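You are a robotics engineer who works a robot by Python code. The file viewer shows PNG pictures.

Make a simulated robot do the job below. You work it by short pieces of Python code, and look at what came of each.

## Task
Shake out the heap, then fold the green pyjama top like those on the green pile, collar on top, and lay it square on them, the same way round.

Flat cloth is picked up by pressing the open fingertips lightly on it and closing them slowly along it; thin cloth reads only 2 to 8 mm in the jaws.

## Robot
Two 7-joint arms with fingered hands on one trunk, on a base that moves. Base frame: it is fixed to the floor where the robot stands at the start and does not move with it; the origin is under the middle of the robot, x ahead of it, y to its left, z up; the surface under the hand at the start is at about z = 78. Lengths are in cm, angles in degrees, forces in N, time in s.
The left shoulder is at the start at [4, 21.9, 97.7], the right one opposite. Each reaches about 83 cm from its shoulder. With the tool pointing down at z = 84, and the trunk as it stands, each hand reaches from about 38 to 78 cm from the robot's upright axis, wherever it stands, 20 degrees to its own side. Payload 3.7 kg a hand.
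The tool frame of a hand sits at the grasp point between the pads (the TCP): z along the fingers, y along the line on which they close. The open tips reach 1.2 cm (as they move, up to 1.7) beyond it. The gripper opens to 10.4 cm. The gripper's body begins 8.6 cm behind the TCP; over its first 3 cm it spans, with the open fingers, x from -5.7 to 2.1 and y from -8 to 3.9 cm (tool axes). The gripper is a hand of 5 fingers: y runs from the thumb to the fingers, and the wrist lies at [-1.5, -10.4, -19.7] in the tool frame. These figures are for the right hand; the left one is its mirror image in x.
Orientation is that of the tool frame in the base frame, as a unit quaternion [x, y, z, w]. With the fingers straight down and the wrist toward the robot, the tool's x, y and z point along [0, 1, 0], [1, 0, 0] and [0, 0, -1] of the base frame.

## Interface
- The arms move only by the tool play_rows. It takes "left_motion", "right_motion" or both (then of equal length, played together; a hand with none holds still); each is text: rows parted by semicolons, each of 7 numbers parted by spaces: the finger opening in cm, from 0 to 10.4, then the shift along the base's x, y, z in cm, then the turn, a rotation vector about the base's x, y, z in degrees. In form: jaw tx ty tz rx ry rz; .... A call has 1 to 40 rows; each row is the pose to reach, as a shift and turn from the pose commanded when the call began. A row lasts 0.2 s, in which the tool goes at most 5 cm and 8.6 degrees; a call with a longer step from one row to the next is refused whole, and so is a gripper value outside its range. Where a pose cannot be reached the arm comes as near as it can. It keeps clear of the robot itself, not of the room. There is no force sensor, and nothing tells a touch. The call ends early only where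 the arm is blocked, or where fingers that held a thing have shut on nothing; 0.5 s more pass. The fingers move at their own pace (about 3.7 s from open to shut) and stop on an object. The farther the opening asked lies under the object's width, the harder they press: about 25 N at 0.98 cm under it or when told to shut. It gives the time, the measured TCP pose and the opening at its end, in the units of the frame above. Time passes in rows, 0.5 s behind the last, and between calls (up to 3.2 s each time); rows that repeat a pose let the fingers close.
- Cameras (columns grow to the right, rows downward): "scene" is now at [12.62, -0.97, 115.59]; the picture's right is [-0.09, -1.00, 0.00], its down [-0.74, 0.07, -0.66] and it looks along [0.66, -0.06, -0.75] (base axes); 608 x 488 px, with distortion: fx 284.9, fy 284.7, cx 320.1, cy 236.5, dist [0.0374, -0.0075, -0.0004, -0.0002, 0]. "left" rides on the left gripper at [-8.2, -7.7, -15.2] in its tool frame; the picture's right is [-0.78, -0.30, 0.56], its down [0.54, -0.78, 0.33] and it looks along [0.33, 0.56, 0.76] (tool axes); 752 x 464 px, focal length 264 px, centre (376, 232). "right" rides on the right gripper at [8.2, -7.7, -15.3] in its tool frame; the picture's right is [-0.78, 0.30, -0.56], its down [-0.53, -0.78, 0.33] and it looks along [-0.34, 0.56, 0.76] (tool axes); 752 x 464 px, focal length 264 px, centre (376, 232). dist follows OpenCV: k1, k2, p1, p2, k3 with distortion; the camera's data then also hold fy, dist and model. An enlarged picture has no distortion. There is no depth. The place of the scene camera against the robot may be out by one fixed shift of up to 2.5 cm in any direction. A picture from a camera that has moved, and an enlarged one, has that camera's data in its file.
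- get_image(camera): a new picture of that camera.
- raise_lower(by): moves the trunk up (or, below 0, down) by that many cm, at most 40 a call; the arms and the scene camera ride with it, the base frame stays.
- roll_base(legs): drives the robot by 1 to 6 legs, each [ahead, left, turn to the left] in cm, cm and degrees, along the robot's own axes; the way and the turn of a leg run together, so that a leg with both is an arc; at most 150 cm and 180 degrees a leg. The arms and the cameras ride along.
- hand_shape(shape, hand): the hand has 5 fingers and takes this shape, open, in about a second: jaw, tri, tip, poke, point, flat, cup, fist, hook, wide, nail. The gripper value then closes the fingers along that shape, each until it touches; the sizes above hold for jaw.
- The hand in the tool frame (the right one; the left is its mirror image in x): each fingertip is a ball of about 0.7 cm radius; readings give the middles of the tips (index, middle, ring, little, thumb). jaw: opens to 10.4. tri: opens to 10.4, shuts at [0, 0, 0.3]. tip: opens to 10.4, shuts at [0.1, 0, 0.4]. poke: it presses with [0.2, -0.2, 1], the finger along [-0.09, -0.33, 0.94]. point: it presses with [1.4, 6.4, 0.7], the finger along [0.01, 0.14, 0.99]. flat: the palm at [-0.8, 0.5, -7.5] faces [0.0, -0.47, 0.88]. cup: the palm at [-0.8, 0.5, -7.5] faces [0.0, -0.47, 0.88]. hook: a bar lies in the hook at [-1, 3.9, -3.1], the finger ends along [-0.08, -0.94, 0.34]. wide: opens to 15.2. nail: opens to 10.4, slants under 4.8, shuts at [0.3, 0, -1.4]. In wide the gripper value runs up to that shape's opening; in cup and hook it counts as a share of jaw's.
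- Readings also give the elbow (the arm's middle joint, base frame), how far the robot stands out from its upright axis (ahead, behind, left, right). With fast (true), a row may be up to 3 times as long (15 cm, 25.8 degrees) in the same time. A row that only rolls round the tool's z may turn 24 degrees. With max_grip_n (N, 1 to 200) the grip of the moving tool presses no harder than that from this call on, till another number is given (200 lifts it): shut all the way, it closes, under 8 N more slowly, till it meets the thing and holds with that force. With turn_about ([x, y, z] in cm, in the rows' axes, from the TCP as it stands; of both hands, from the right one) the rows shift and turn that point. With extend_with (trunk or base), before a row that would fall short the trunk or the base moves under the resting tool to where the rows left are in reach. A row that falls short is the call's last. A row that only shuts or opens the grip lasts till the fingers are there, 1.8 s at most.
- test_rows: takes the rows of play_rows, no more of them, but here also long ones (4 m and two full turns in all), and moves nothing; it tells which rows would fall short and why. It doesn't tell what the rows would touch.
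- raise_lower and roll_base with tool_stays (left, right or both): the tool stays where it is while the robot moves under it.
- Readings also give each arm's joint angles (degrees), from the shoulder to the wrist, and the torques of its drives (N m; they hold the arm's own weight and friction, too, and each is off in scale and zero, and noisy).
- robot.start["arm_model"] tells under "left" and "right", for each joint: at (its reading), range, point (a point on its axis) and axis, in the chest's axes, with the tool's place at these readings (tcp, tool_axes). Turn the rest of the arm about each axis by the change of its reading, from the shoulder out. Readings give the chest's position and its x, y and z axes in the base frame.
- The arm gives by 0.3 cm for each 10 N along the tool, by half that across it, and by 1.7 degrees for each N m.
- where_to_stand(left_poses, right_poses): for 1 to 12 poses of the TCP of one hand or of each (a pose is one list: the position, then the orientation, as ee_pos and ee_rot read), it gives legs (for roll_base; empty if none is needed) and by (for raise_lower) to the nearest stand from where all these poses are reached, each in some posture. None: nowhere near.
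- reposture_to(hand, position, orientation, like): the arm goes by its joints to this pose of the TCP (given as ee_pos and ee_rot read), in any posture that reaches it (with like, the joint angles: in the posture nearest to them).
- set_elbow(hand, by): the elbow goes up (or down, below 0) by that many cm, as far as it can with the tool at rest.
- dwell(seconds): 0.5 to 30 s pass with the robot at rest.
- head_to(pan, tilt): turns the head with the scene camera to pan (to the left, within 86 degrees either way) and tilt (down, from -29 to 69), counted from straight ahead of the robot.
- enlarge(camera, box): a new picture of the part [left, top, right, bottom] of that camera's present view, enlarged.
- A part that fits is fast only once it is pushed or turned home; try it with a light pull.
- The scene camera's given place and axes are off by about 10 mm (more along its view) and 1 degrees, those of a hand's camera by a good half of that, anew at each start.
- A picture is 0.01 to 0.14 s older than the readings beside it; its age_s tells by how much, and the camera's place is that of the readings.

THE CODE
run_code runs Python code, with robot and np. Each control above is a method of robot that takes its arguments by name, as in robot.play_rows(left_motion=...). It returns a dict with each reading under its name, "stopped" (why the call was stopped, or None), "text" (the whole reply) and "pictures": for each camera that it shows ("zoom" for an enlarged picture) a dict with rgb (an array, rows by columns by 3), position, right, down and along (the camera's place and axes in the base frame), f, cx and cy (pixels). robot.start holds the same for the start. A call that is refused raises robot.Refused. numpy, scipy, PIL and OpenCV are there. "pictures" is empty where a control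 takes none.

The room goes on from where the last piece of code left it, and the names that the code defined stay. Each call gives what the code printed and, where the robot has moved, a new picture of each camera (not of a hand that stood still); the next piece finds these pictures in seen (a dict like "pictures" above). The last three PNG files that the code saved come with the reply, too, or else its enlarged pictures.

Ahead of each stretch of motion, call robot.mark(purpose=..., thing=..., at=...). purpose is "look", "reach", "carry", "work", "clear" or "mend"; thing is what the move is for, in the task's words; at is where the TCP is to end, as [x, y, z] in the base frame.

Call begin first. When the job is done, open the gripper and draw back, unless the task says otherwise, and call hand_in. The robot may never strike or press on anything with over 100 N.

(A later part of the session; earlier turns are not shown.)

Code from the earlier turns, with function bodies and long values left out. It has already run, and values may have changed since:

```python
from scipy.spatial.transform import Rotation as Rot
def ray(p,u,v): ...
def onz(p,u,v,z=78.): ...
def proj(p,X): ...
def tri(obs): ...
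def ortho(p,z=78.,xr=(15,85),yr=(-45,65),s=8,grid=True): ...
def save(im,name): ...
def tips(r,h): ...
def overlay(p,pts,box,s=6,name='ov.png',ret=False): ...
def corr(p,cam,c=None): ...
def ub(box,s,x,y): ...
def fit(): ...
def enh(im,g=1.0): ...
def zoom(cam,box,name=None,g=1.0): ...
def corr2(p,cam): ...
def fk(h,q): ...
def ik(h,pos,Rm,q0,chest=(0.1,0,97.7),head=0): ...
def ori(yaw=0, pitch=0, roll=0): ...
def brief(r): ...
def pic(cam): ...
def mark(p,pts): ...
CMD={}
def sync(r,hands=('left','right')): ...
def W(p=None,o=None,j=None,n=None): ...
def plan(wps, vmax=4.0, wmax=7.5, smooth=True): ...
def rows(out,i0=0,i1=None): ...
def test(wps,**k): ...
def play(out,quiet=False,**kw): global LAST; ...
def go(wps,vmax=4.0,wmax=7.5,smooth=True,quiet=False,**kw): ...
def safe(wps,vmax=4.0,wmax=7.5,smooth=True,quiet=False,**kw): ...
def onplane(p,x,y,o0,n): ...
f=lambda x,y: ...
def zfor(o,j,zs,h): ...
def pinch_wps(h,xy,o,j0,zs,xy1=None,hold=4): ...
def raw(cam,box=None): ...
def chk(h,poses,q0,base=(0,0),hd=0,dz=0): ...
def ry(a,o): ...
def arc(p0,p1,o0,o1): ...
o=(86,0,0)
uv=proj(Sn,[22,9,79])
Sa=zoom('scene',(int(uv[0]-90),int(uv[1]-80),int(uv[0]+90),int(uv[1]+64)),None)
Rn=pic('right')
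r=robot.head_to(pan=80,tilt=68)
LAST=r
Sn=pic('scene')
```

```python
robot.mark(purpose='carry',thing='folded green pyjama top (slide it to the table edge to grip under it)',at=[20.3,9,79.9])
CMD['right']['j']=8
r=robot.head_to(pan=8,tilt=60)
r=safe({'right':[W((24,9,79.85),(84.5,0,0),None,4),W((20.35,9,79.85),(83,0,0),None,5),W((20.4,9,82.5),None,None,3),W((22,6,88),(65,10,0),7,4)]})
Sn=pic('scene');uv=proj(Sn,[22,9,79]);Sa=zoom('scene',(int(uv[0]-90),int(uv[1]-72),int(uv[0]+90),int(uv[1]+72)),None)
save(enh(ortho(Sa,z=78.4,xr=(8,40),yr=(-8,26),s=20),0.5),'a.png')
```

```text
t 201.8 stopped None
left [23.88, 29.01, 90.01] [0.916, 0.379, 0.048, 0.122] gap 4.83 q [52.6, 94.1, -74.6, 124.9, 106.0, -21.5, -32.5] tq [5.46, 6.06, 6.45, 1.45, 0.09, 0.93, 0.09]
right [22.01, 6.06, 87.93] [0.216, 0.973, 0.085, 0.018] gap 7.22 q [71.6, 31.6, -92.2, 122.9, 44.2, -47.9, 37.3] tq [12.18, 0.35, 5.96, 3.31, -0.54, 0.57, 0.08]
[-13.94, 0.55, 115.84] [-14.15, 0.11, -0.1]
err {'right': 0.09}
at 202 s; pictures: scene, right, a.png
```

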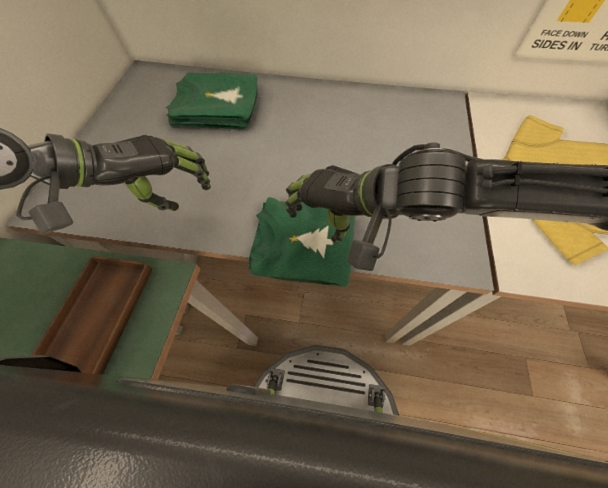

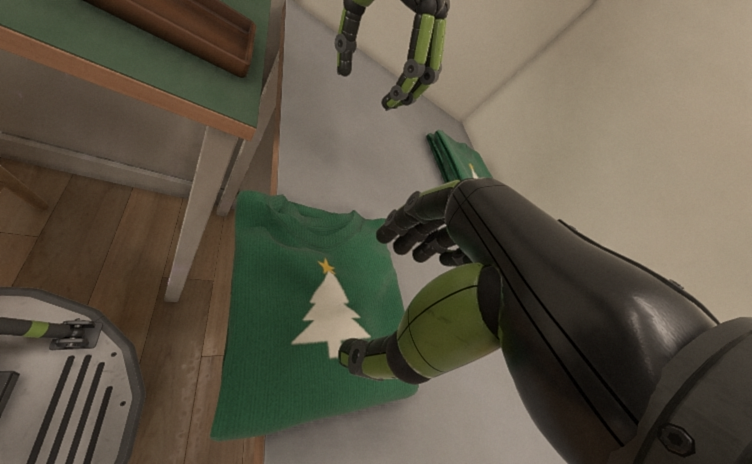

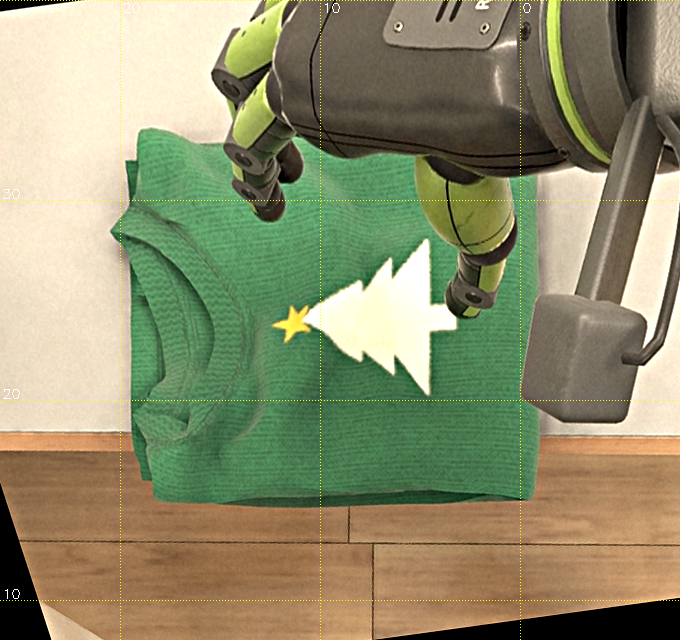

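```python
robot.mark(purpose='reach',thing='folded green pyjama top (near edge)',at=[17,3.2,79])
r=robot.roll_base(legs=[[0,-7,0],[-13,0,0]]);LAST=r;brief(r);sync(r)
def thumb_tcp(h,o,j,thumb):
    return np.array(thumb,float)-ori(*o)@np.array([0,-(j/2+0.75),0.22])
oL=(-12,68,0);oR=(36,68,0)
pre={'left':[W((8,20,84),(-25,45,0),6,5),W(thumb_tcp('left',oL,6.5,(10,16,75.6)),oL,6.5,5)],
     'right':[W((8,-2,84),(48,40,0),6.5,5),W(thumb_tcp('right',oR,6.5,(10.5,-1.2,75.6)),oR,6.5,5)]}
ins={'left':[W(thumb_tcp('left',oL,6.5,(16.9,14.7,75.6)),oL,6.5,4)],'right':[W(thumb_tcp('right',oR,6.5,(16.9,3.2,75.6)),oR,6.5,4)]}
print(robot.test_rows(**rows(plan({h:pre[h]+ins[h] for h in pre})))['text'])
```

```text
t 204.3 stopped None
left [10.85, 21.95, 90.03] [0.916, 0.379, 0.048, 0.121] gap 4.86 q [52.6, 94.1, -74.6, 124.9, 105.9, -21.5, -32.4] tq [5.3, 6.26, 6.61, 1.34, 0.08, 0.84, 0.1]
right [8.98, -1.0, 87.96] [0.215, 0.973, 0.084, 0.018] gap 6.84 q [71.7, 31.6, -92.2, 122.9, 44.3, -47.9, 37.2] tq [12.73, 0.81, 5.66, 2.86, -0.35, 0.86, 0.03]
[-26.96, -6.45, 115.86] [-27.02, -6.8, -0.2]
every row is in reach
left fingertips at the last pose, as now bent (base frame): [[19.6, 13.5, 82.1], [19.9, 15.2, 82.2], [20.0, 16.9, 82.5], [19.3, 18.6, 83.1], [17.3, 14.6, 76.3]]
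right fingertips at the last pose, as now bent (base frame): [[19.2, 5.6, 83.1], [20.2, 4.2, 83.1], [20.9, 2.6, 83.3], [20.8, 0.8, 83.9], [16.9, 3.2, 75.3]]
at 204 s; pictures: scene, right, left
```

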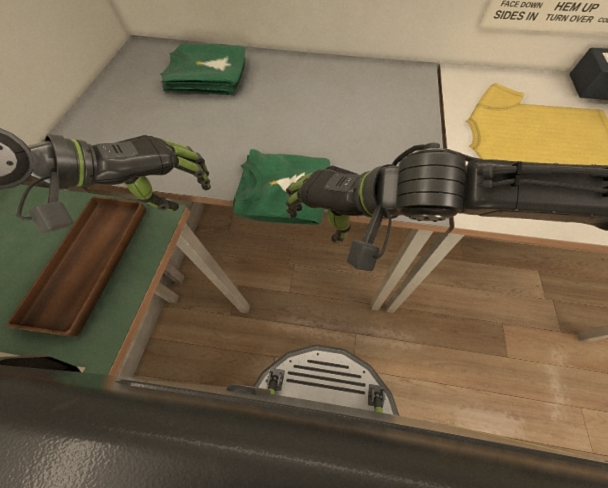

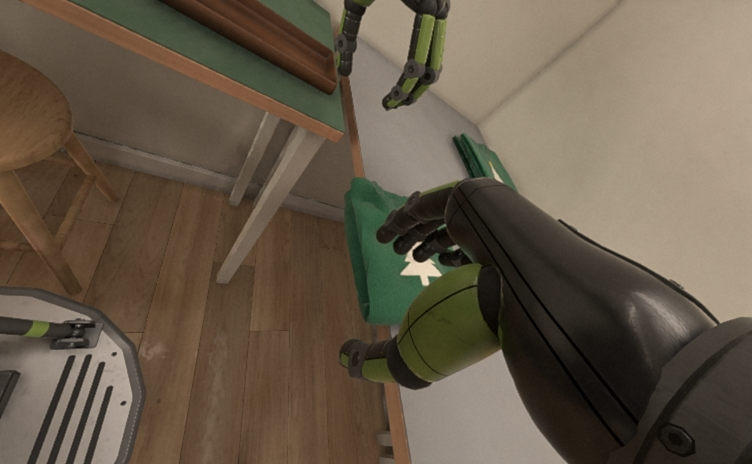

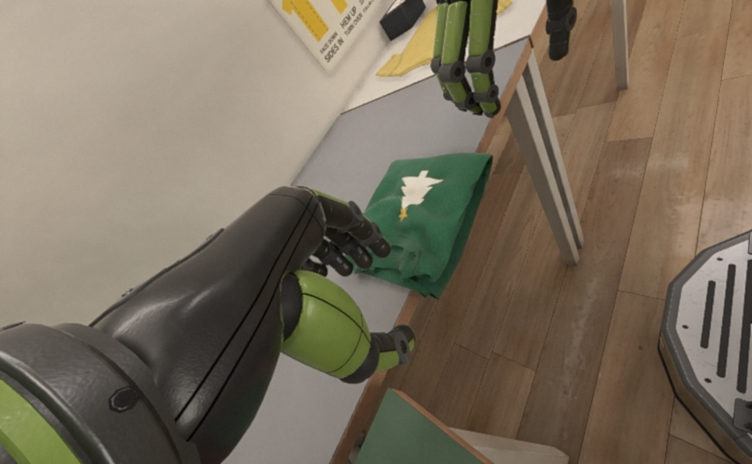

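```python
Sn=pic('scene');Ln=pic('left');Rn=pic('right')
print('side table corner',tri([(Rn,343,134),(Ln,393,389)]),tri([(Sn,186,222),(Ln,393,389)]))
La=zoom('left',(350,140,530,310),'a.png',0.5);Ra=zoom('right',(290,160,450,340),'b.png',0.5);Sa=zoom('scene',(222,138,342,234),'c.png',0.5)
```

```text
side table corner (array([16.42, 29.57, 76.74]), [0.03, 0.03]) (array([13.18, 28.49, 78.74]), [1.59, 1.59])
at 204 s; pictures: a.png, b.png, c.png
```

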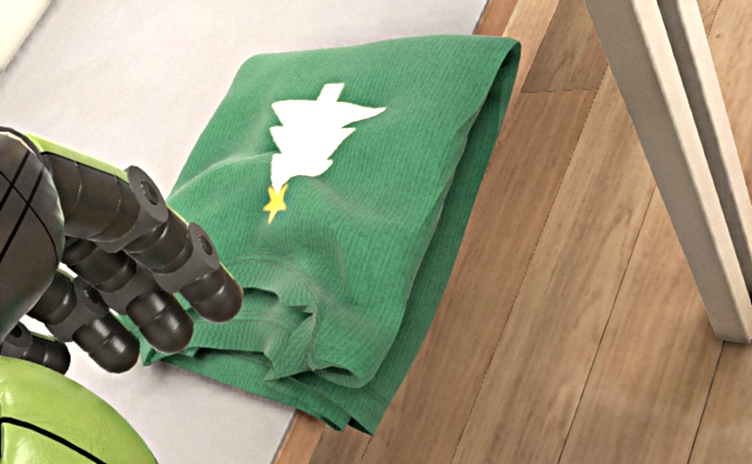

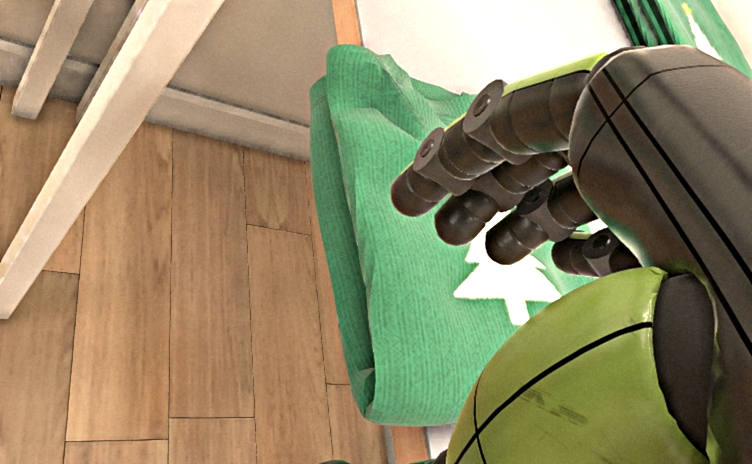

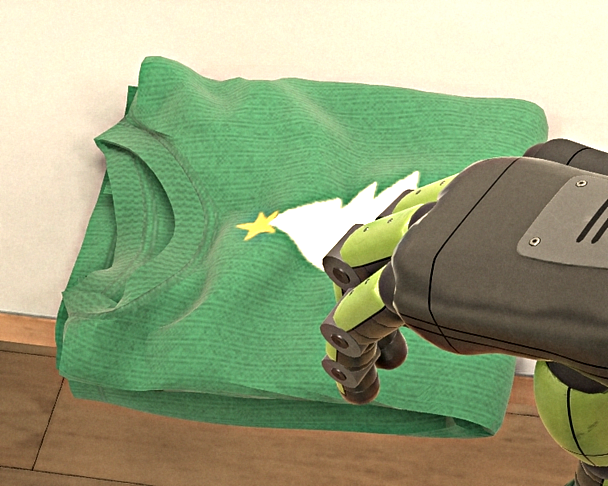

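```python
for n_,ob in [('hemN',[(La,373,433),(Sa,75,398),(Ra,311,92)]),('shN',[(La,362,385),(Sa,60,374),(Ra,330,48)]),('foldN',[(La,519,45),(Ra,370,415),(Sa,492,432)]),('star',[(La,276,203),(Sa,258,225)])]:
    print(n_,tri(ob))
Se=zoom('scene',(150,185,250,265),None);print('table edge',onz(Sa,20,315,78.1),onz(Sa,520,377,78.1))
oL=(-3,62,0);oR=(45,62,0);J=7
pre={'left':[W((8,17.5,85),(-15,42,0),J,5),W(thumb_tcp('left',oL,J,(10.5,15,75.3)),oL,J,5)],
     'right':[W((9,-3,84),(52,38,0),J,5),W(thumb_tcp('right',oR,J,(11.5,-2.2,75.3)),oR,J,5)]}
ins={'left':[W(thumb_tcp('left',oL,J,(16.9,14.7,75.3)),oL,J,4)],'right':[W(thumb_tcp('right',oR,J,(16.9,3.2,75.3)),oR,J,4)]}
out=plan({h:pre[h]+ins[h] for h in pre});print(robot.test_rows(**rows(out))['text'][:300])
def clear(out,h='left'):
    q=np.array(LAST[h+'_joint angles']);CH=np.array(LAST['chest position']);hd=LAST['robot x, y, heading'][2]
    for p,R in zip(out[h][0],out[h][1]):
        q,e=ik(h,p,R.as_matrix(),q,CH,hd);P=fk(h,q)[2]@Rot.from_euler('z',hd,degrees=True).as_matrix().T+CH
        S=np.vstack([np.linspace(P[3],P[5],12),np.linspace(P[5],p,10)])
        d=np.linalg.norm(np.c_[np.maximum(S[:,0]-16.4,0),np.maximum(29.6-S[:,1],0),np.maximum(S[:,2]-78.5,0)],axis=1)
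        print(p.round(0),q.round(0),'elbow',P[3].round(0),'wrist',P[5].round(0),'clear',d.min().round(1))
clear(out)
```

```text
hemN (array([16.83, 18.56, 74.66]), [0.22, 0.45, 0.31])
shN (array([15.16, 17.72, 79.17]), [0.17, 0.32, 0.23])
foldN (array([15.26, -0.97, 78.37]), [0.15, 0.5, 0.54])
star (array([22.25, 10.7 , 81.63]), [0.02, 0.02])
table edge [18.58 21.16 78.1 ] [18.36 -1.22 78.1 ]
every row is in reach
left fingertips at the last pose, as now bent (base frame): [[20.5, 13.9, 81.7], [20.6, 15.6, 81.8], [20.4, 17.3, 82.1], [19.5, 18.9, 82.8], [17.5, 14.7, 76.2]]
right fingertips at the last pose, as now bent (base frame): [[19.4, 6.5, 82.7], [20.6, 5.3, 82.7], [21.6, 3.9, 82.9]
[10. 21. 89.] [ 51.  97. -80. 130.  85.  -9. -13.] elbow [-24.  47. 117.] wrist [ -2.  33. 104.] clear 13.8
[ 9. 20. 89.] [ 104.  101. -135.  134.   41.   -9.   24.] elbow [-27.  47. 113.] wrist [ -5.  31. 102.] clear 13.7
[ 9. 20. 88.] [ 106.  101. -145.  136.  -27.  -13.   88.] elbow [-27.  47. 113.] wrist [ -7.  30. 100.] clear 13.7
[ 8. 19. 87.] [  95.   95. -145.  137.  -57.  -30.  117.] elbow [-24.  47. 114.] wrist [-9. 28. 98.] clear 13.7
[ 8. 18. 86.] [  84.   86. -145.  136.  -65.  -49.  125.] elbow [-20.  47. 114.] wrist [-11.  26.  95.] clear 13.6
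[ 8. 18. 85.] [  75.   77. -144.  135.  -67.  -67.  127.] elbow [-15.  46. 112.] wrist [-12.  24.  93.] clear 13.4
[ 8. 17. 84.] [  68.   69. -142.  131.  -68.  -78.  128.] elbow [-12.  45. 110.] wrist [-12.  23.  90.] clear 12.8
[ 9. 16. 82.] [  61.   62. -139.  126.  -69.  -87.  129.] elbow [-10.  43. 107.] wrist [-12.  22.  87.] clear 11.7
[10. 16. 81.] [  56.   56. -136.  119.  -69.  -94.  130.] elbow [ -8.  41. 104.] wrist [-12.  20.  84.] clear 10.5
[11. 15. 80.] [  53.   51. -133.  113.  -69.  -99.  131.] elbow [ -7.  39. 102.] wrist [-11.  19.  81.] clear 9.7
[12. 15. 79.] [  50.   47. -131.  108.  -68. -103.  132.] elbow [ -6.  38. 100.] wrist [-10.  18.  79.] clear 9.2
[14. 15. 79.] [  51.   47. -130.  107.  -67. -101.  132.] elbow [ -6.  37. 101.] wrist [-9. 17. 79.] clear 9.4
[15. 15. 79.] [  52.   46. -129.  106.  -65.  -99.  133.] elbow [ -5.  37. 101.] wrist [-7. 17. 79.] clear 9.5
[17. 15. 79.] [  53.   46. -128.  104.  -64.  -97.  134.] elbow [ -5.  37. 101.] wrist [-5. 17. 79.] clear 9.6
[19. 15. 79.] [  55.   45. -127.  102.  -62.  -95.  136.] elbow [ -4.  37. 101.] wrist [-4. 17. 79.] clear 9.7
at 204 s; pictures: scene, 344_zoom.png
```

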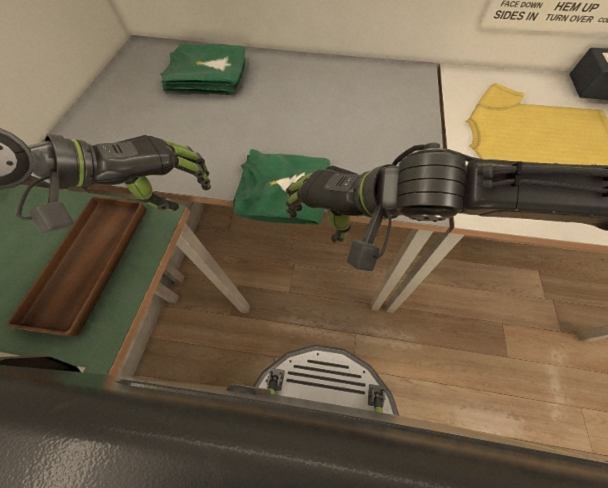

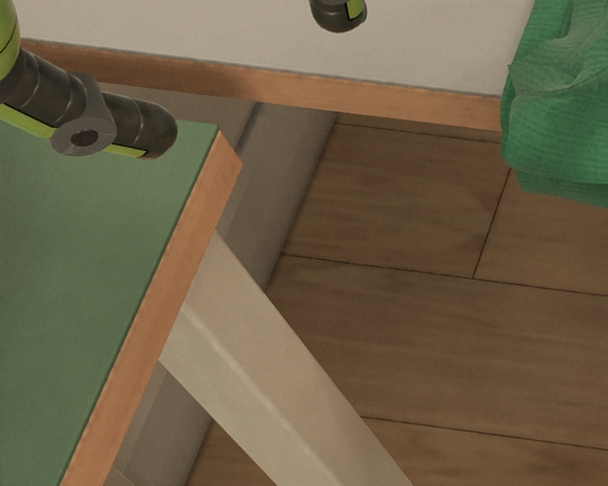

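```python
CMD['right']['j']=7;CMD['left']['j']=5
oL=(-3,64,0);oR=(45,62,0)
pre={'left':[W((8,17.5,85),(-15,42,0),7.5,5),W(thumb_tcp('left',oL,10,(9.5,14.6,73.3)),oL,10,5)],
     'right':[W((9,-3,84),(52,38,0),7,5),W(thumb_tcp('right',oR,7.5,(11,-2.6,74.8)),oR,7.5,5)]}
r=safe(pre);print(r['left_elbow'],r['right_elbow'])
Sn=pic('scene');Ln=pic('left');Rn=pic('right')
La=zoom('left',(330,160,630,400),'a.png',0.5);Ra=zoom('right',(200,150,480,400),'b.png',0.5)
```

```text
t 207.7 stopped None
left [11.77, 14.34, 78.65] [0.614, 0.584, 0.365, 0.385] gap 9.39 q [38.2, 49.6, -116.2, 105.9, -76.5, -96.9, 129.4] tq [6.16, 4.51, 2.75, 3.43, -0.94, -0.8, 0.03]
right [12.3, -1.35, 78.85] [0.326, 0.793, 0.475, 0.197] gap 7.3 q [-12.7, 5.9, -25.3, 96.8, -50.6, 25.0, 50.6] tq [4.77, -1.23, -0.16, 8.23, 0.42, 0.64, 0.06]
[-27.02, -6.56, 115.83] [-27.02, -6.81, -0.2]
err {'left': 0.17, 'right': 0.12}
[-10.21, 38.3, 98.1] [-28.3, -31.01, 84.59]
at 209 s; pictures: scene, right, left, a.png, b.png
```

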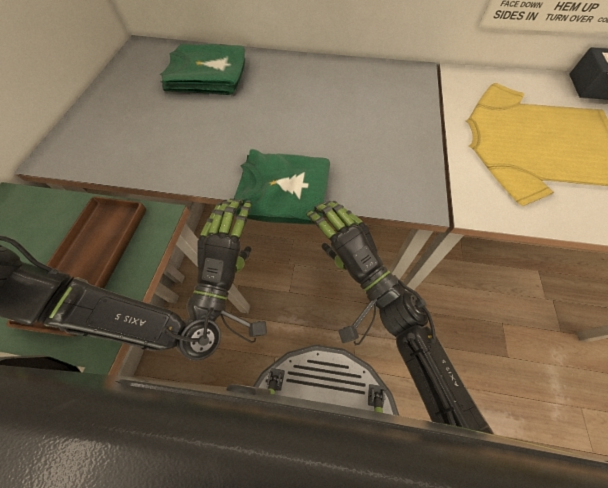

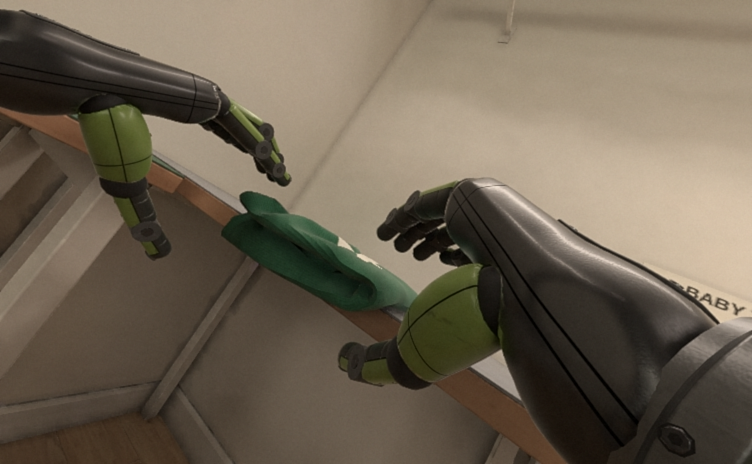

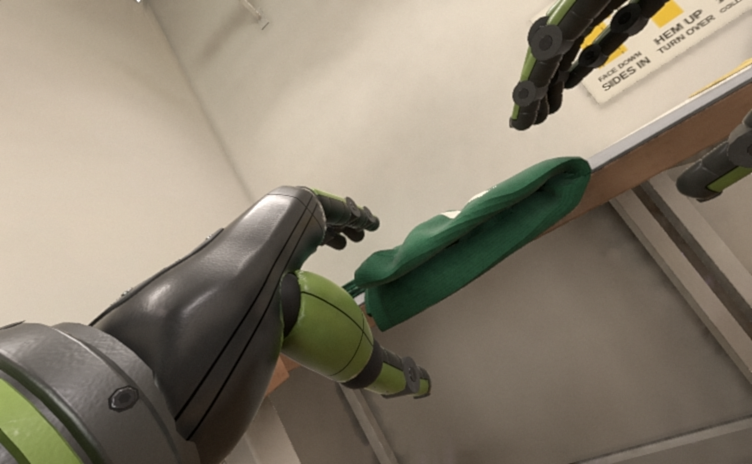

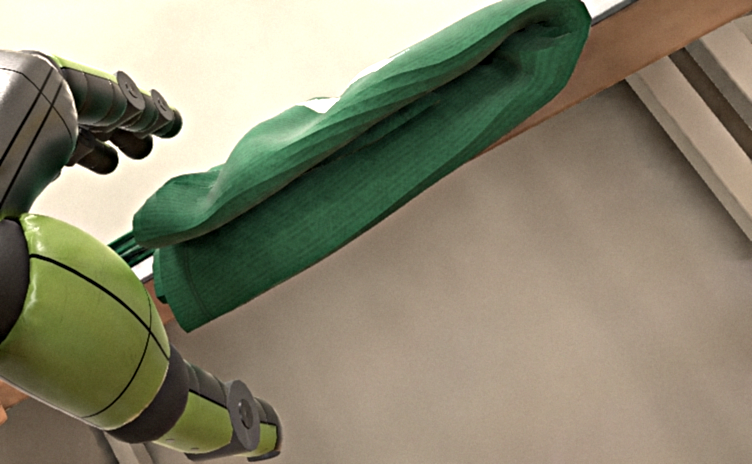

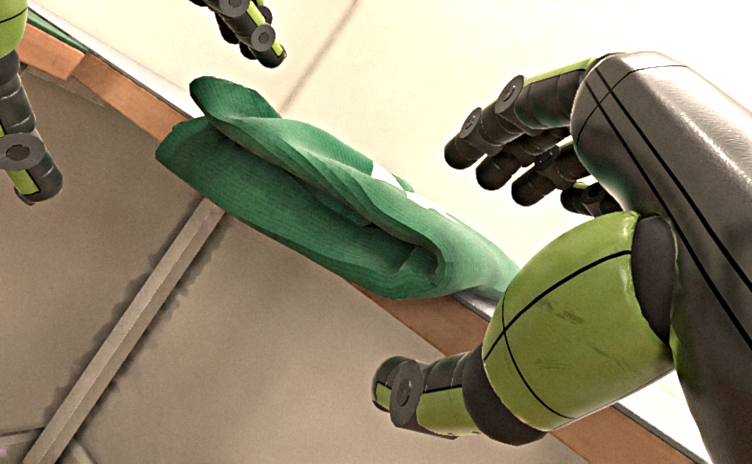

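```python
print(tri([(La,187,332),(Ra,157,157)]))
def TW(h,o,j,th,n): return W(thumb_tcp(h,o,j,th),o,j,n)
wp={'left':[TW('left',oL,10,(17.0,14.6,73.3),5),TW('left',oL,5.5,(17.0,14.6,76.4),8),TW('left',oL,1.4,(16.9,14.6,78.1),8),W(j=0,n=1),W(n=4)],
    'right':[TW('right',oR,7.5,(16.9,3.4,74.6),5),TW('right',oR,5,(16.95,3.4,76.4),8),TW('right',oR,1.4,(16.9,3.4,78.1),8),W(j=0,n=1),W(n=4)]}
r=safe(wp,max_grip_n=10);print(r['left_fingertips'],r['right_fingertips'],r['right_elbow'])
La=zoom('left',(300,170,600,370),'a.png',0.5);Ra=zoom('right',(170,150,470,370),'b.png',0.5)
```

```text
(array([16.23, 18.49, 74.66]), [0.69, 0.69])
t 217.2 stopped None
left [17.35, 14.51, 79.51] [0.615, 0.584, 0.365, 0.384] gap 1.06 q [42.9, 49.0, -112.6, 102.7, -71.7, -89.8, 131.3] tq [7.6, 4.53, 3.3, 3.41, -0.58, -0.59, 0.01]
right [17.24, 3.77, 79.49] [0.327, 0.794, 0.475, 0.196] gap 1.33 q [-1.7, 1.3, -31.2, 87.3, -45.3, 19.6, 45.9] tq [6.76, -2.57, 0.12, 7.71, 0.3, 0.79, 0.03]
[-26.97, -6.51, 115.85] [-27.02, -6.81, -0.2]
err {'left': 0.07, 'right': 0.03}
[[-0.59, 1.16, 0.44], [1.16, 1.05, 0.41], [2.72, 0.65, 0.01], [4.3, 0.64, -1.23], [-0.02, -1.13, 0.19]] [[0.5, 1.1, 0.26], [-1.09, 1.2, 0.28], [-2.85, 0.83, -0.01], [-4.25, 0.92, -1.17], [0.1, -1.0, 0.07]] [-22.3, -28.3, 84.08]
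at 217 s; pictures: scene, right, left, a.png, b.png
```

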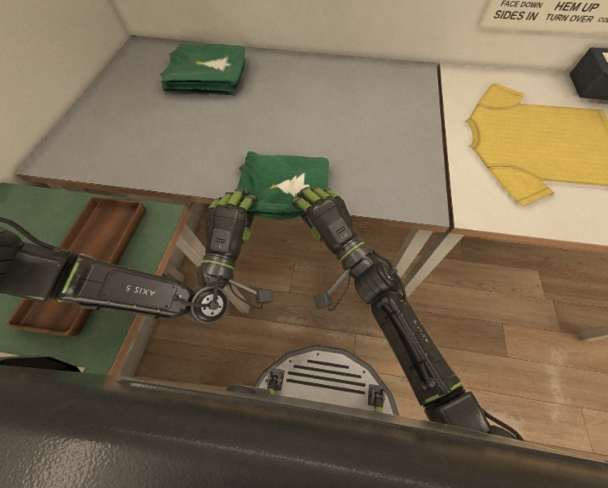

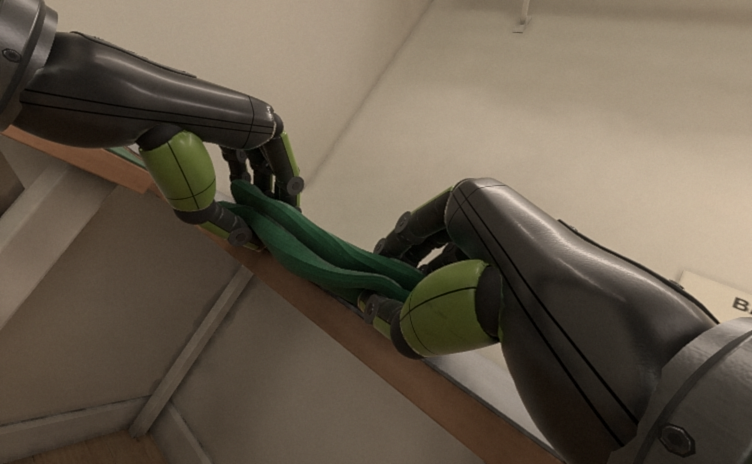

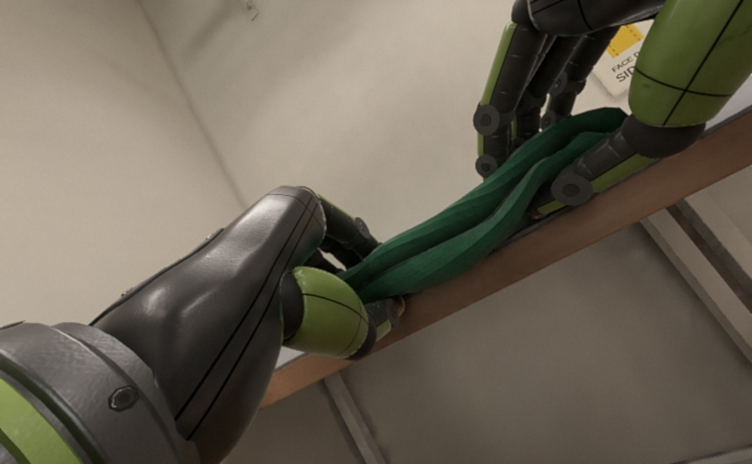

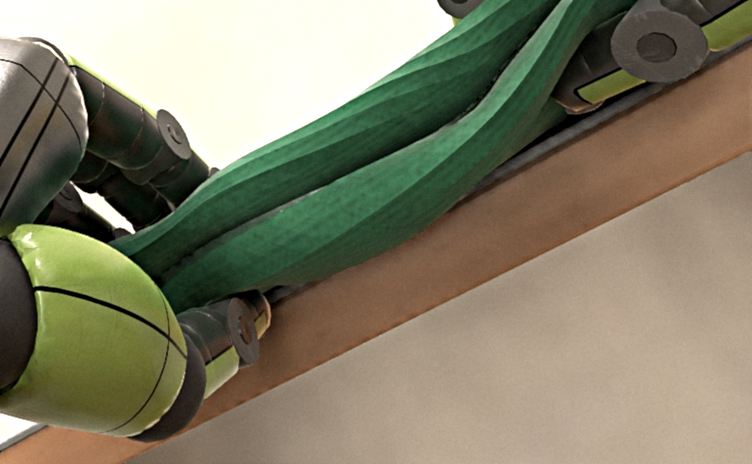

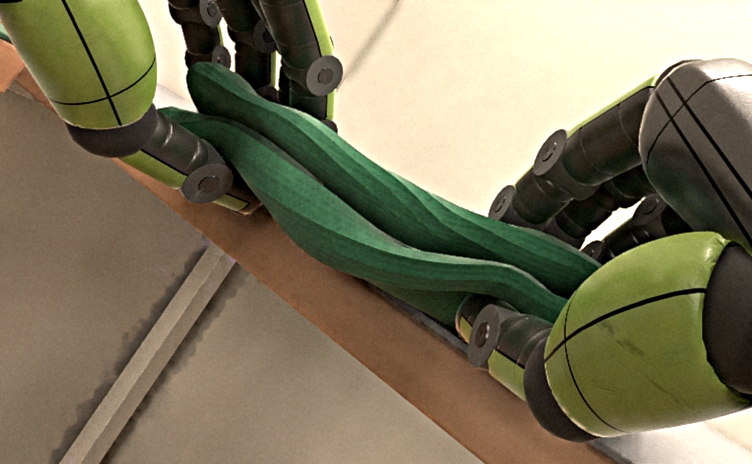

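```python
robot.mark(purpose='carry',thing='folded green pyjama top',at=[55.4,43.8,84.5])
pL=CMD['left']['p'].copy();pR=CMD['right']['p'].copy();print(pL,pR)
def both(ds,ns): return {'left':[W(pL+d,None,None,n) for d,n in zip(ds,ns)],'right':[W(pR+d,None,None,n) for d,n in zip(ds,ns)]}
r=safe(both([np.array(d) for d in [(0,0,2.5),(2,0,8),(6,0,14),(9,0,21)]],[2,3,3,4]))
print(r['left_elbow'],r['right_elbow'])
Sn=pic('scene');uv=proj(Sn,[30,9,93]);Sa=zoom('scene',(int(uv[0]-100),max(0,int(uv[1]-80)),int(uv[0]+100),int(uv[1]+80)),'a.png',0.5)
```

```text
[17.34 14.58 79.5 ] [17.24  3.74 79.48]
t 220.2 stopped None
left [26.39, 14.54, 100.51] [0.616, 0.583, 0.364, 0.384] gap 0.76 q [69.4, 61.9, -101.6, 125.8, -44.9, -71.0, 112.9] tq [10.3, 3.32, 6.72, 2.65, -1.1, -0.47, 0.1]
right [26.29, 3.77, 100.38] [0.329, 0.791, 0.476, 0.198] gap 1.29 q [39.4, 19.7, -57.0, 104.2, -21.9, -19.4, 62.7] tq [12.24, -1.41, 4.9, 5.94, -0.49, 0.56, 0.01]
[-26.83, -6.54, 115.79] [-27.02, -6.81, -0.2]
err {'left': 0.07, 'right': 0.12}
[-7.6, 42.28, 109.6] [-2.9, -37.71, 93.01]
at 221 s; pictures: scene, right, left, a.png
```

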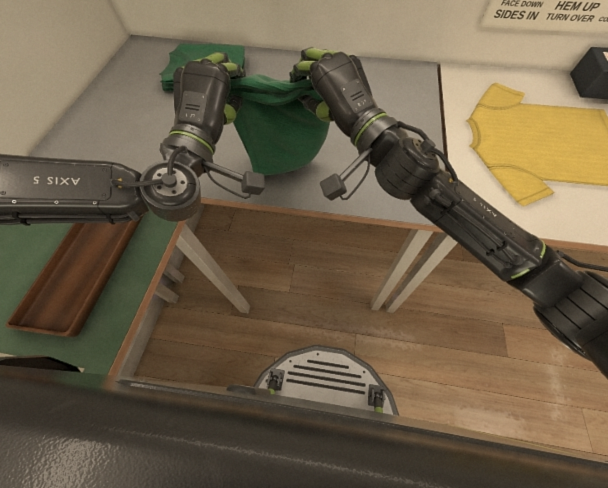

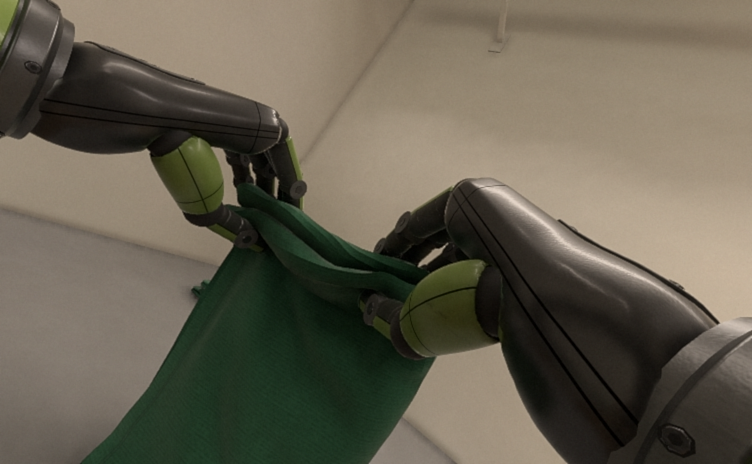

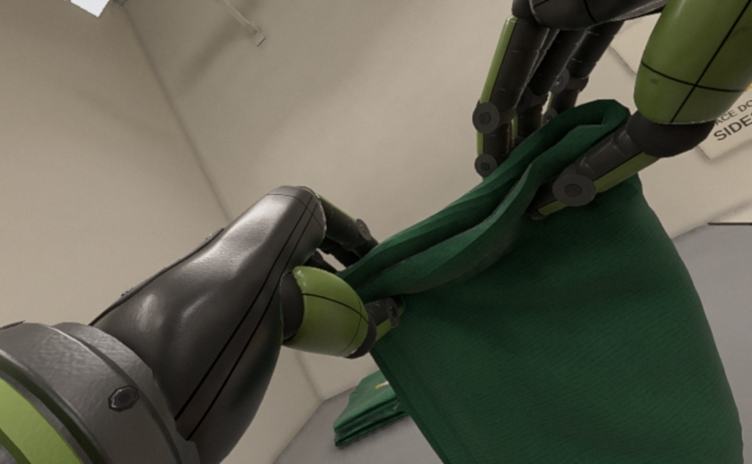

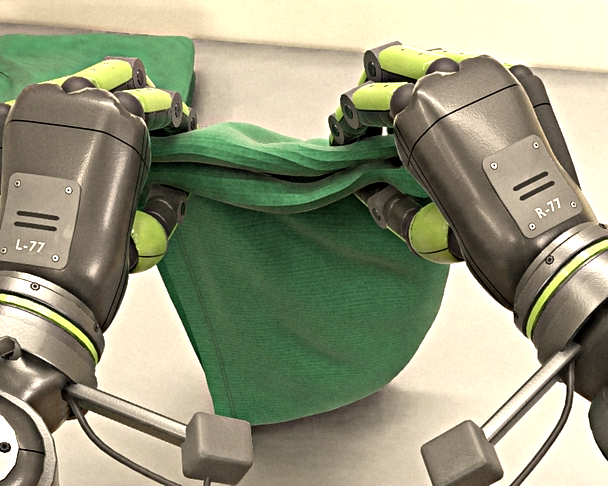

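```python
Ln=pic('left');Rn=pic('right')
for x in (22,24,26,28,30): print(x,onplane(Sa,222,422,np.array([x,0,0]),np.array([1,0,0])),onplane(Sa,385,385,np.array([x,0,0]),np.array([1,0,0])))
# hem edge line in the right camera against the scene ray of the hem's far corner
for x in (20,22,24,26,28,30):
    X=onplane(Sa,222,422,np.array([x,0,0]),np.array([1,0,0]));print(x,proj(Rn,X),proj(Ln,X))
Sb=zoom('scene',(215,110,345,214),'a.png',0.6);Rb=zoom('right',(40,230,340,464),'b.png',0.6)
```

```text
22 [22.   14.19 84.04] [22.    2.64 89.28]
24 [24.   15.17 81.63] [24.    3.03 87.15]
26 [26.   16.16 79.23] [26.    3.42 85.02]
28 [28.   17.14 76.83] [28.    3.8  82.89]
30 [30.   18.13 74.43] [30.    4.19 80.77]
20 [ 71.53 396.5 ] [563.48 653.71]
22 [ 82.55 414.16] [560.38 647.  ]
24 [ 91.31 428.2 ] [558.13 642.11]
26 [ 98.43 439.64] [556.41 638.4 ]
28 [104.35 449.12] [555.07 635.47]
30 [109.34 457.12] [553.98 633.12]
at 223 s; pictures: a.png, b.png
```

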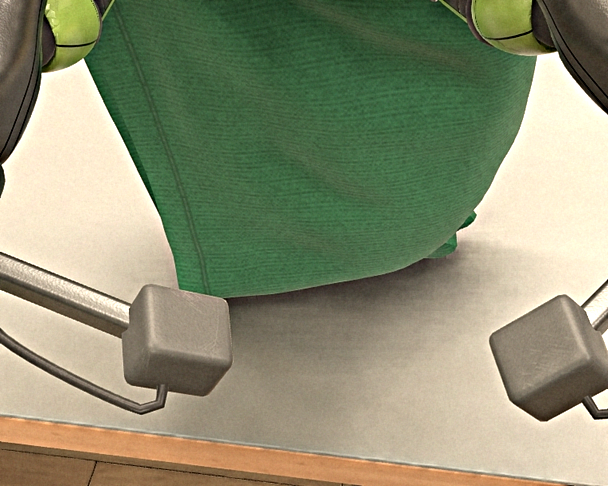

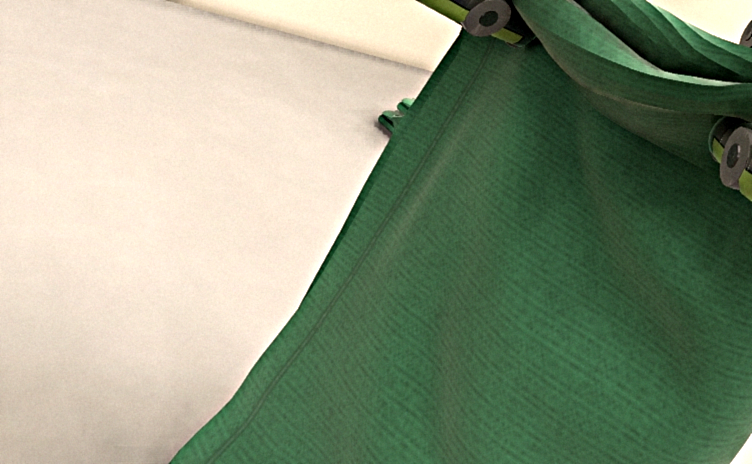

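```python
robot.mark(purpose='mend',thing='green pyjama top (far side fell open; lay it back on the table)',at=[40,14.5,80])
r=safe(both([np.array(d) for d in [(15,0,27)]],[4]),quiet=True)
r=robot.roll_base(legs=[[14,0,0],[10,7,0]]);LAST=r;brief(r);sync(r)
print(r['left_elbow'],r['right_elbow'])
Sn=pic('scene');uv=proj(Sn,[58,16,93]);Sa=zoom('scene',(int(uv[0]-100),max(0,int(uv[1]-80)),int(uv[0]+100),int(uv[1]+80)),'a.png',0.5)
```

```text
t 227.8 stopped None
left [56.34, 21.55, 106.48] [0.616, 0.583, 0.364, 0.384] gap 0.76 q [78.8, 58.9, -96.7, 119.1, -32.1, -62.4, 108.9] tq [12.83, 2.11, 7.51, 1.73, -0.9, -0.5, 0.02]
right [56.25, 10.75, 106.4] [0.327, 0.792, 0.477, 0.196] gap 1.29 q [55.0, 19.5, -60.3, 95.0, -10.3, -17.8, 63.8] tq [14.52, -0.41, 6.0, 5.17, -0.38, 0.45, -0.01]
[-2.78, 0.5, 115.85] [-3.17, 0.31, 0.1]
[18.59, 48.39, 112.21] [26.4, -30.5, 99.19]
at 228 s; pictures: scene, right, left, a.png
```

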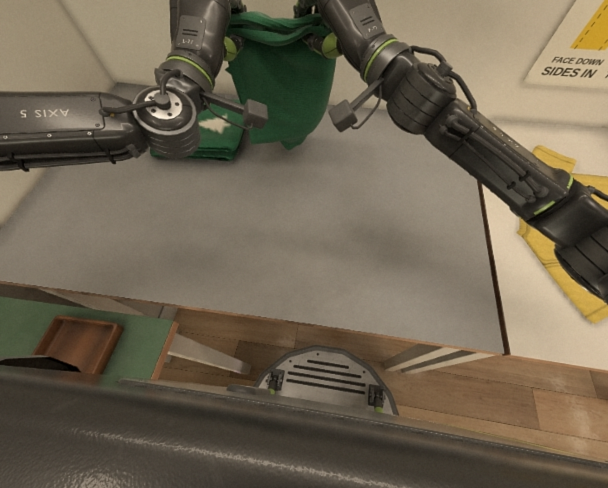

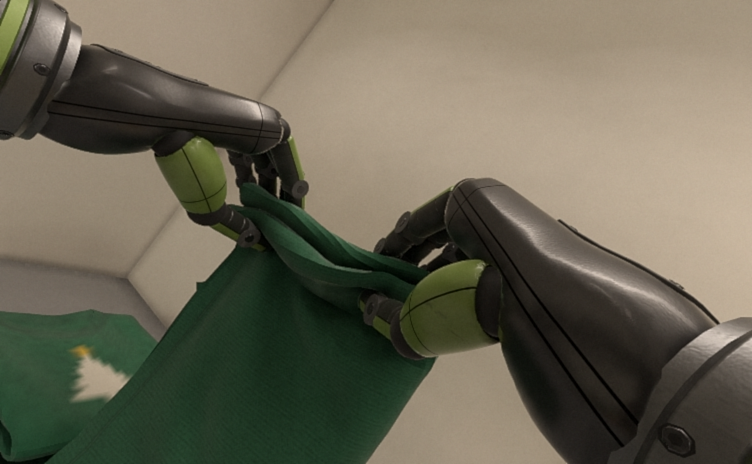

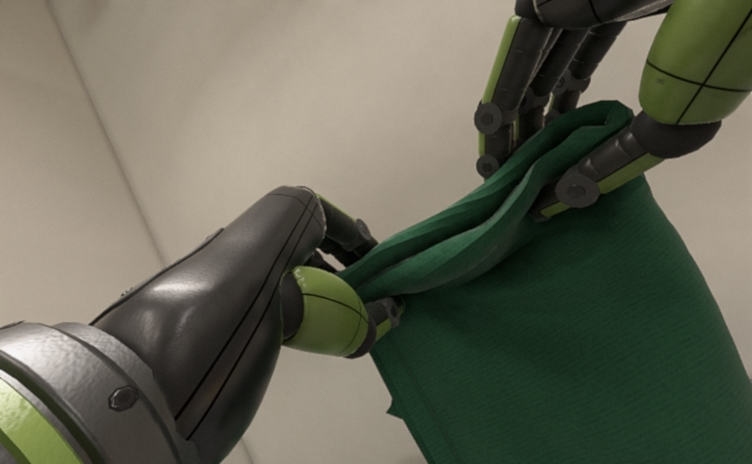

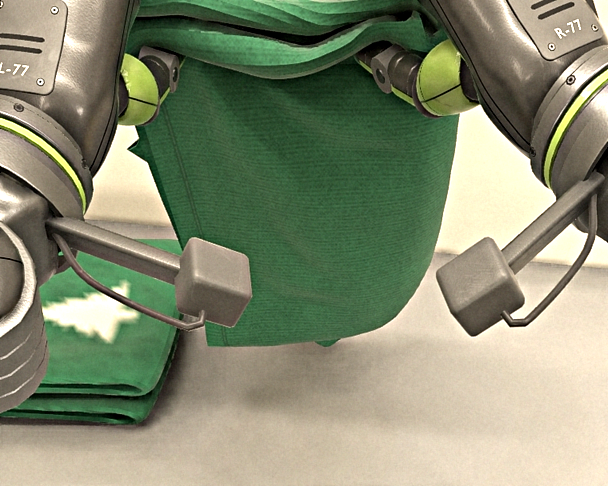

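```python
print(onplane(Sa,208,346,np.array([57,0,0]),np.array([1,0,0])))
path=[((61,14.2,105),0,5),((60,14.2,100),2,3),((53,14.2,92),8,4),((46,14.2,85),16,4),((41,14.2,80.2),22,4)]
wp={'left':[W(p,ry(a,oL),None,n) for p,a,n in path],'right':[W(np.array(p)+[-0.1,-10.8,0],ry(a,oR),None,n) for p,a,n in path]}
r=safe(wp);print(r['left_elbow'],r['right_elbow'])
Sn=pic('scene');uv=proj(Sn,[52,9,80]);Sa=zoom('scene',(int(uv[0]-90),max(0,int(uv[1]-72)),int(uv[0]+90),int(uv[1]+72)),'a.png',0.5)
save(enh(ortho(Sa,z=79.5,xr=(34,78),yr=(-10,30),s=16),0.5),'b.png')
```

```text
[57.   24.05 84.26]
t 236.2 stopped None
left [40.94, 14.15, 80.3] [0.675, 0.645, 0.241, 0.266] gap 0.61 q [51.4, 44.9, -110.4, 119.4, -42.0, -83.7, 112.6] tq [8.22, 2.68, 4.04, 3.73, -0.69, -0.27, 0.04]
right [40.9, 3.36, 80.26] [0.414, 0.814, 0.405, 0.043] gap 1.25 q [10.8, 28.2, -49.3, 104.1, -14.8, -7.9, 57.0] tq [7.69, 1.21, 2.82, 7.38, -0.07, 0.81, 0.09]
[-3.01, 0.39, 115.89] [-3.18, 0.3, 0.1]
err {'left': 0.13, 'right': 0.07}
[19.11, 43.3, 100.59] [7.48, -35.2, 88.01]
at 236 s; pictures: scene, right, left, a.png, b.png
```

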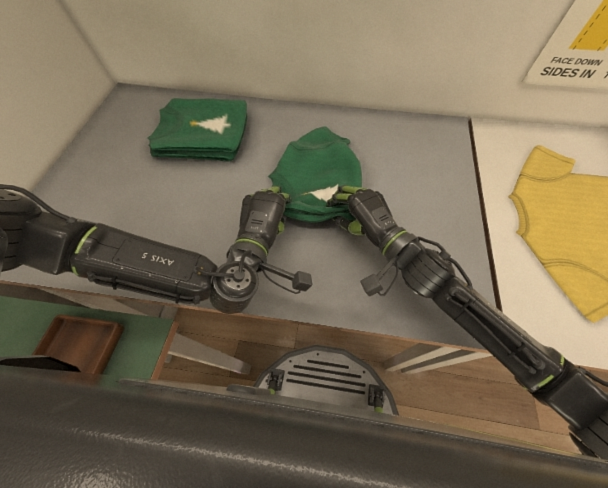

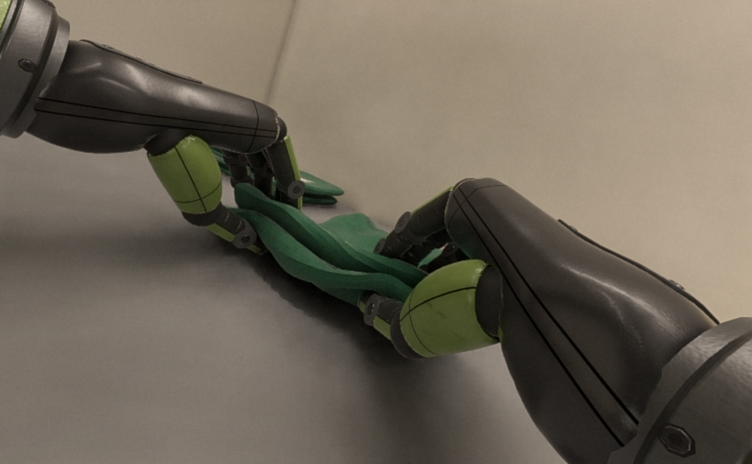

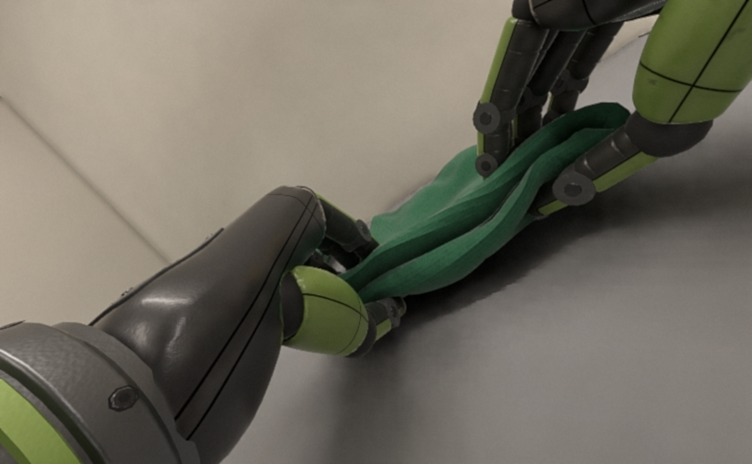

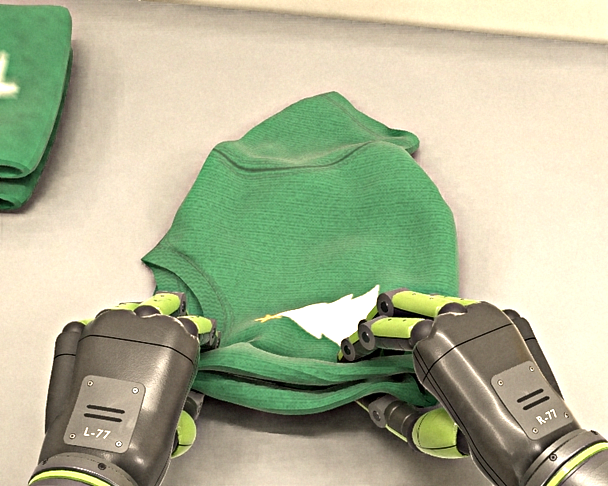

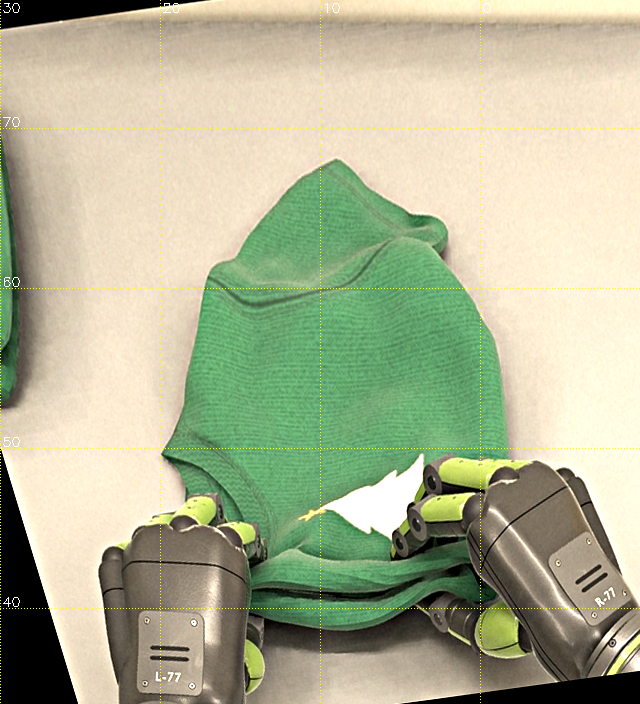

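```python
oL2=ry(22,oL);oR2=ry(22,oR)
dL=oL2.apply([0,0,1]);
wp={'left':[W((39,14.2,80.1),None,None,3),TW('left',(-3,42,0),1.5,(38.3,14.2,79.05),2),TW('left',(-3,42,0),3.6,(38.3,14.2,79.05),4),TW('left',(-3,42,0),3.6,(33.3,14.5,79.05),4),W((33,19,87),(-30,30,0),4,4),W((41,27,88),(-80,28,0),4.5,6)],
    'right':[W((38.9,3.4,80.1)),W(np.array([38.3,2.9,79.05])-oR2.apply([0,-1.5,0.22]),None,1.5),W(np.array([38.3,2.9,79.05])-oR2.apply([0,-2.55,0.22]),None,3.6),W(np.array([33.6,0.5,79.05])-oR2.apply([0,-2.55,0.22]),None,3.6),W((36,-4,89),(50,25,0),4),W((48,-8,93),(60,10,0),4.5)]}
r=safe(wp);print(r['left_elbow'],r['right_elbow'])
Sn=pic('scene');uv=proj(Sn,[50,9,80]);Sa=zoom('scene',(int(uv[0]-90),max(0,int(uv[1]-72)),int(uv[0]+90),int(uv[1]+72)),None,0.5)
save(enh(ortho(Sa,z=80,xr=(32,72),yr=(-10,30),s=17),0.5),'b.png');La=zoom('left',(230,110,560,330),'a.png',0.5)
```

```text
t 244.4 stopped None
left [40.96, 26.96, 88.02] [0.966, 0.086, 0.022, 0.242] gap 4.26 q [26.5, 60.1, -28.9, 86.8, -52.9, 70.5, 98.7] tq [9.36, 9.47, 6.5, 3.31, 0.97, -0.17, 0.07]
right [48.05, -8.0, 92.96] [0.258, 0.962, 0.085, 0.024] gap 4.18 q [79.9, 46.9, -86.2, 101.6, 88.5, -40.9, -8.3] tq [13.31, 0.86, 7.05, 1.6, 0.16, 0.9, 0.03]
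[-2.9, 0.46, 115.92] [-3.18, 0.3, 0.1]
err {'left': 0.06, 'right': 0.06}
[9.9, 49.3, 101.79] [23.7, -43.39, 112.1]
at 244 s; pictures: scene, right, left, b.png, a.png
```

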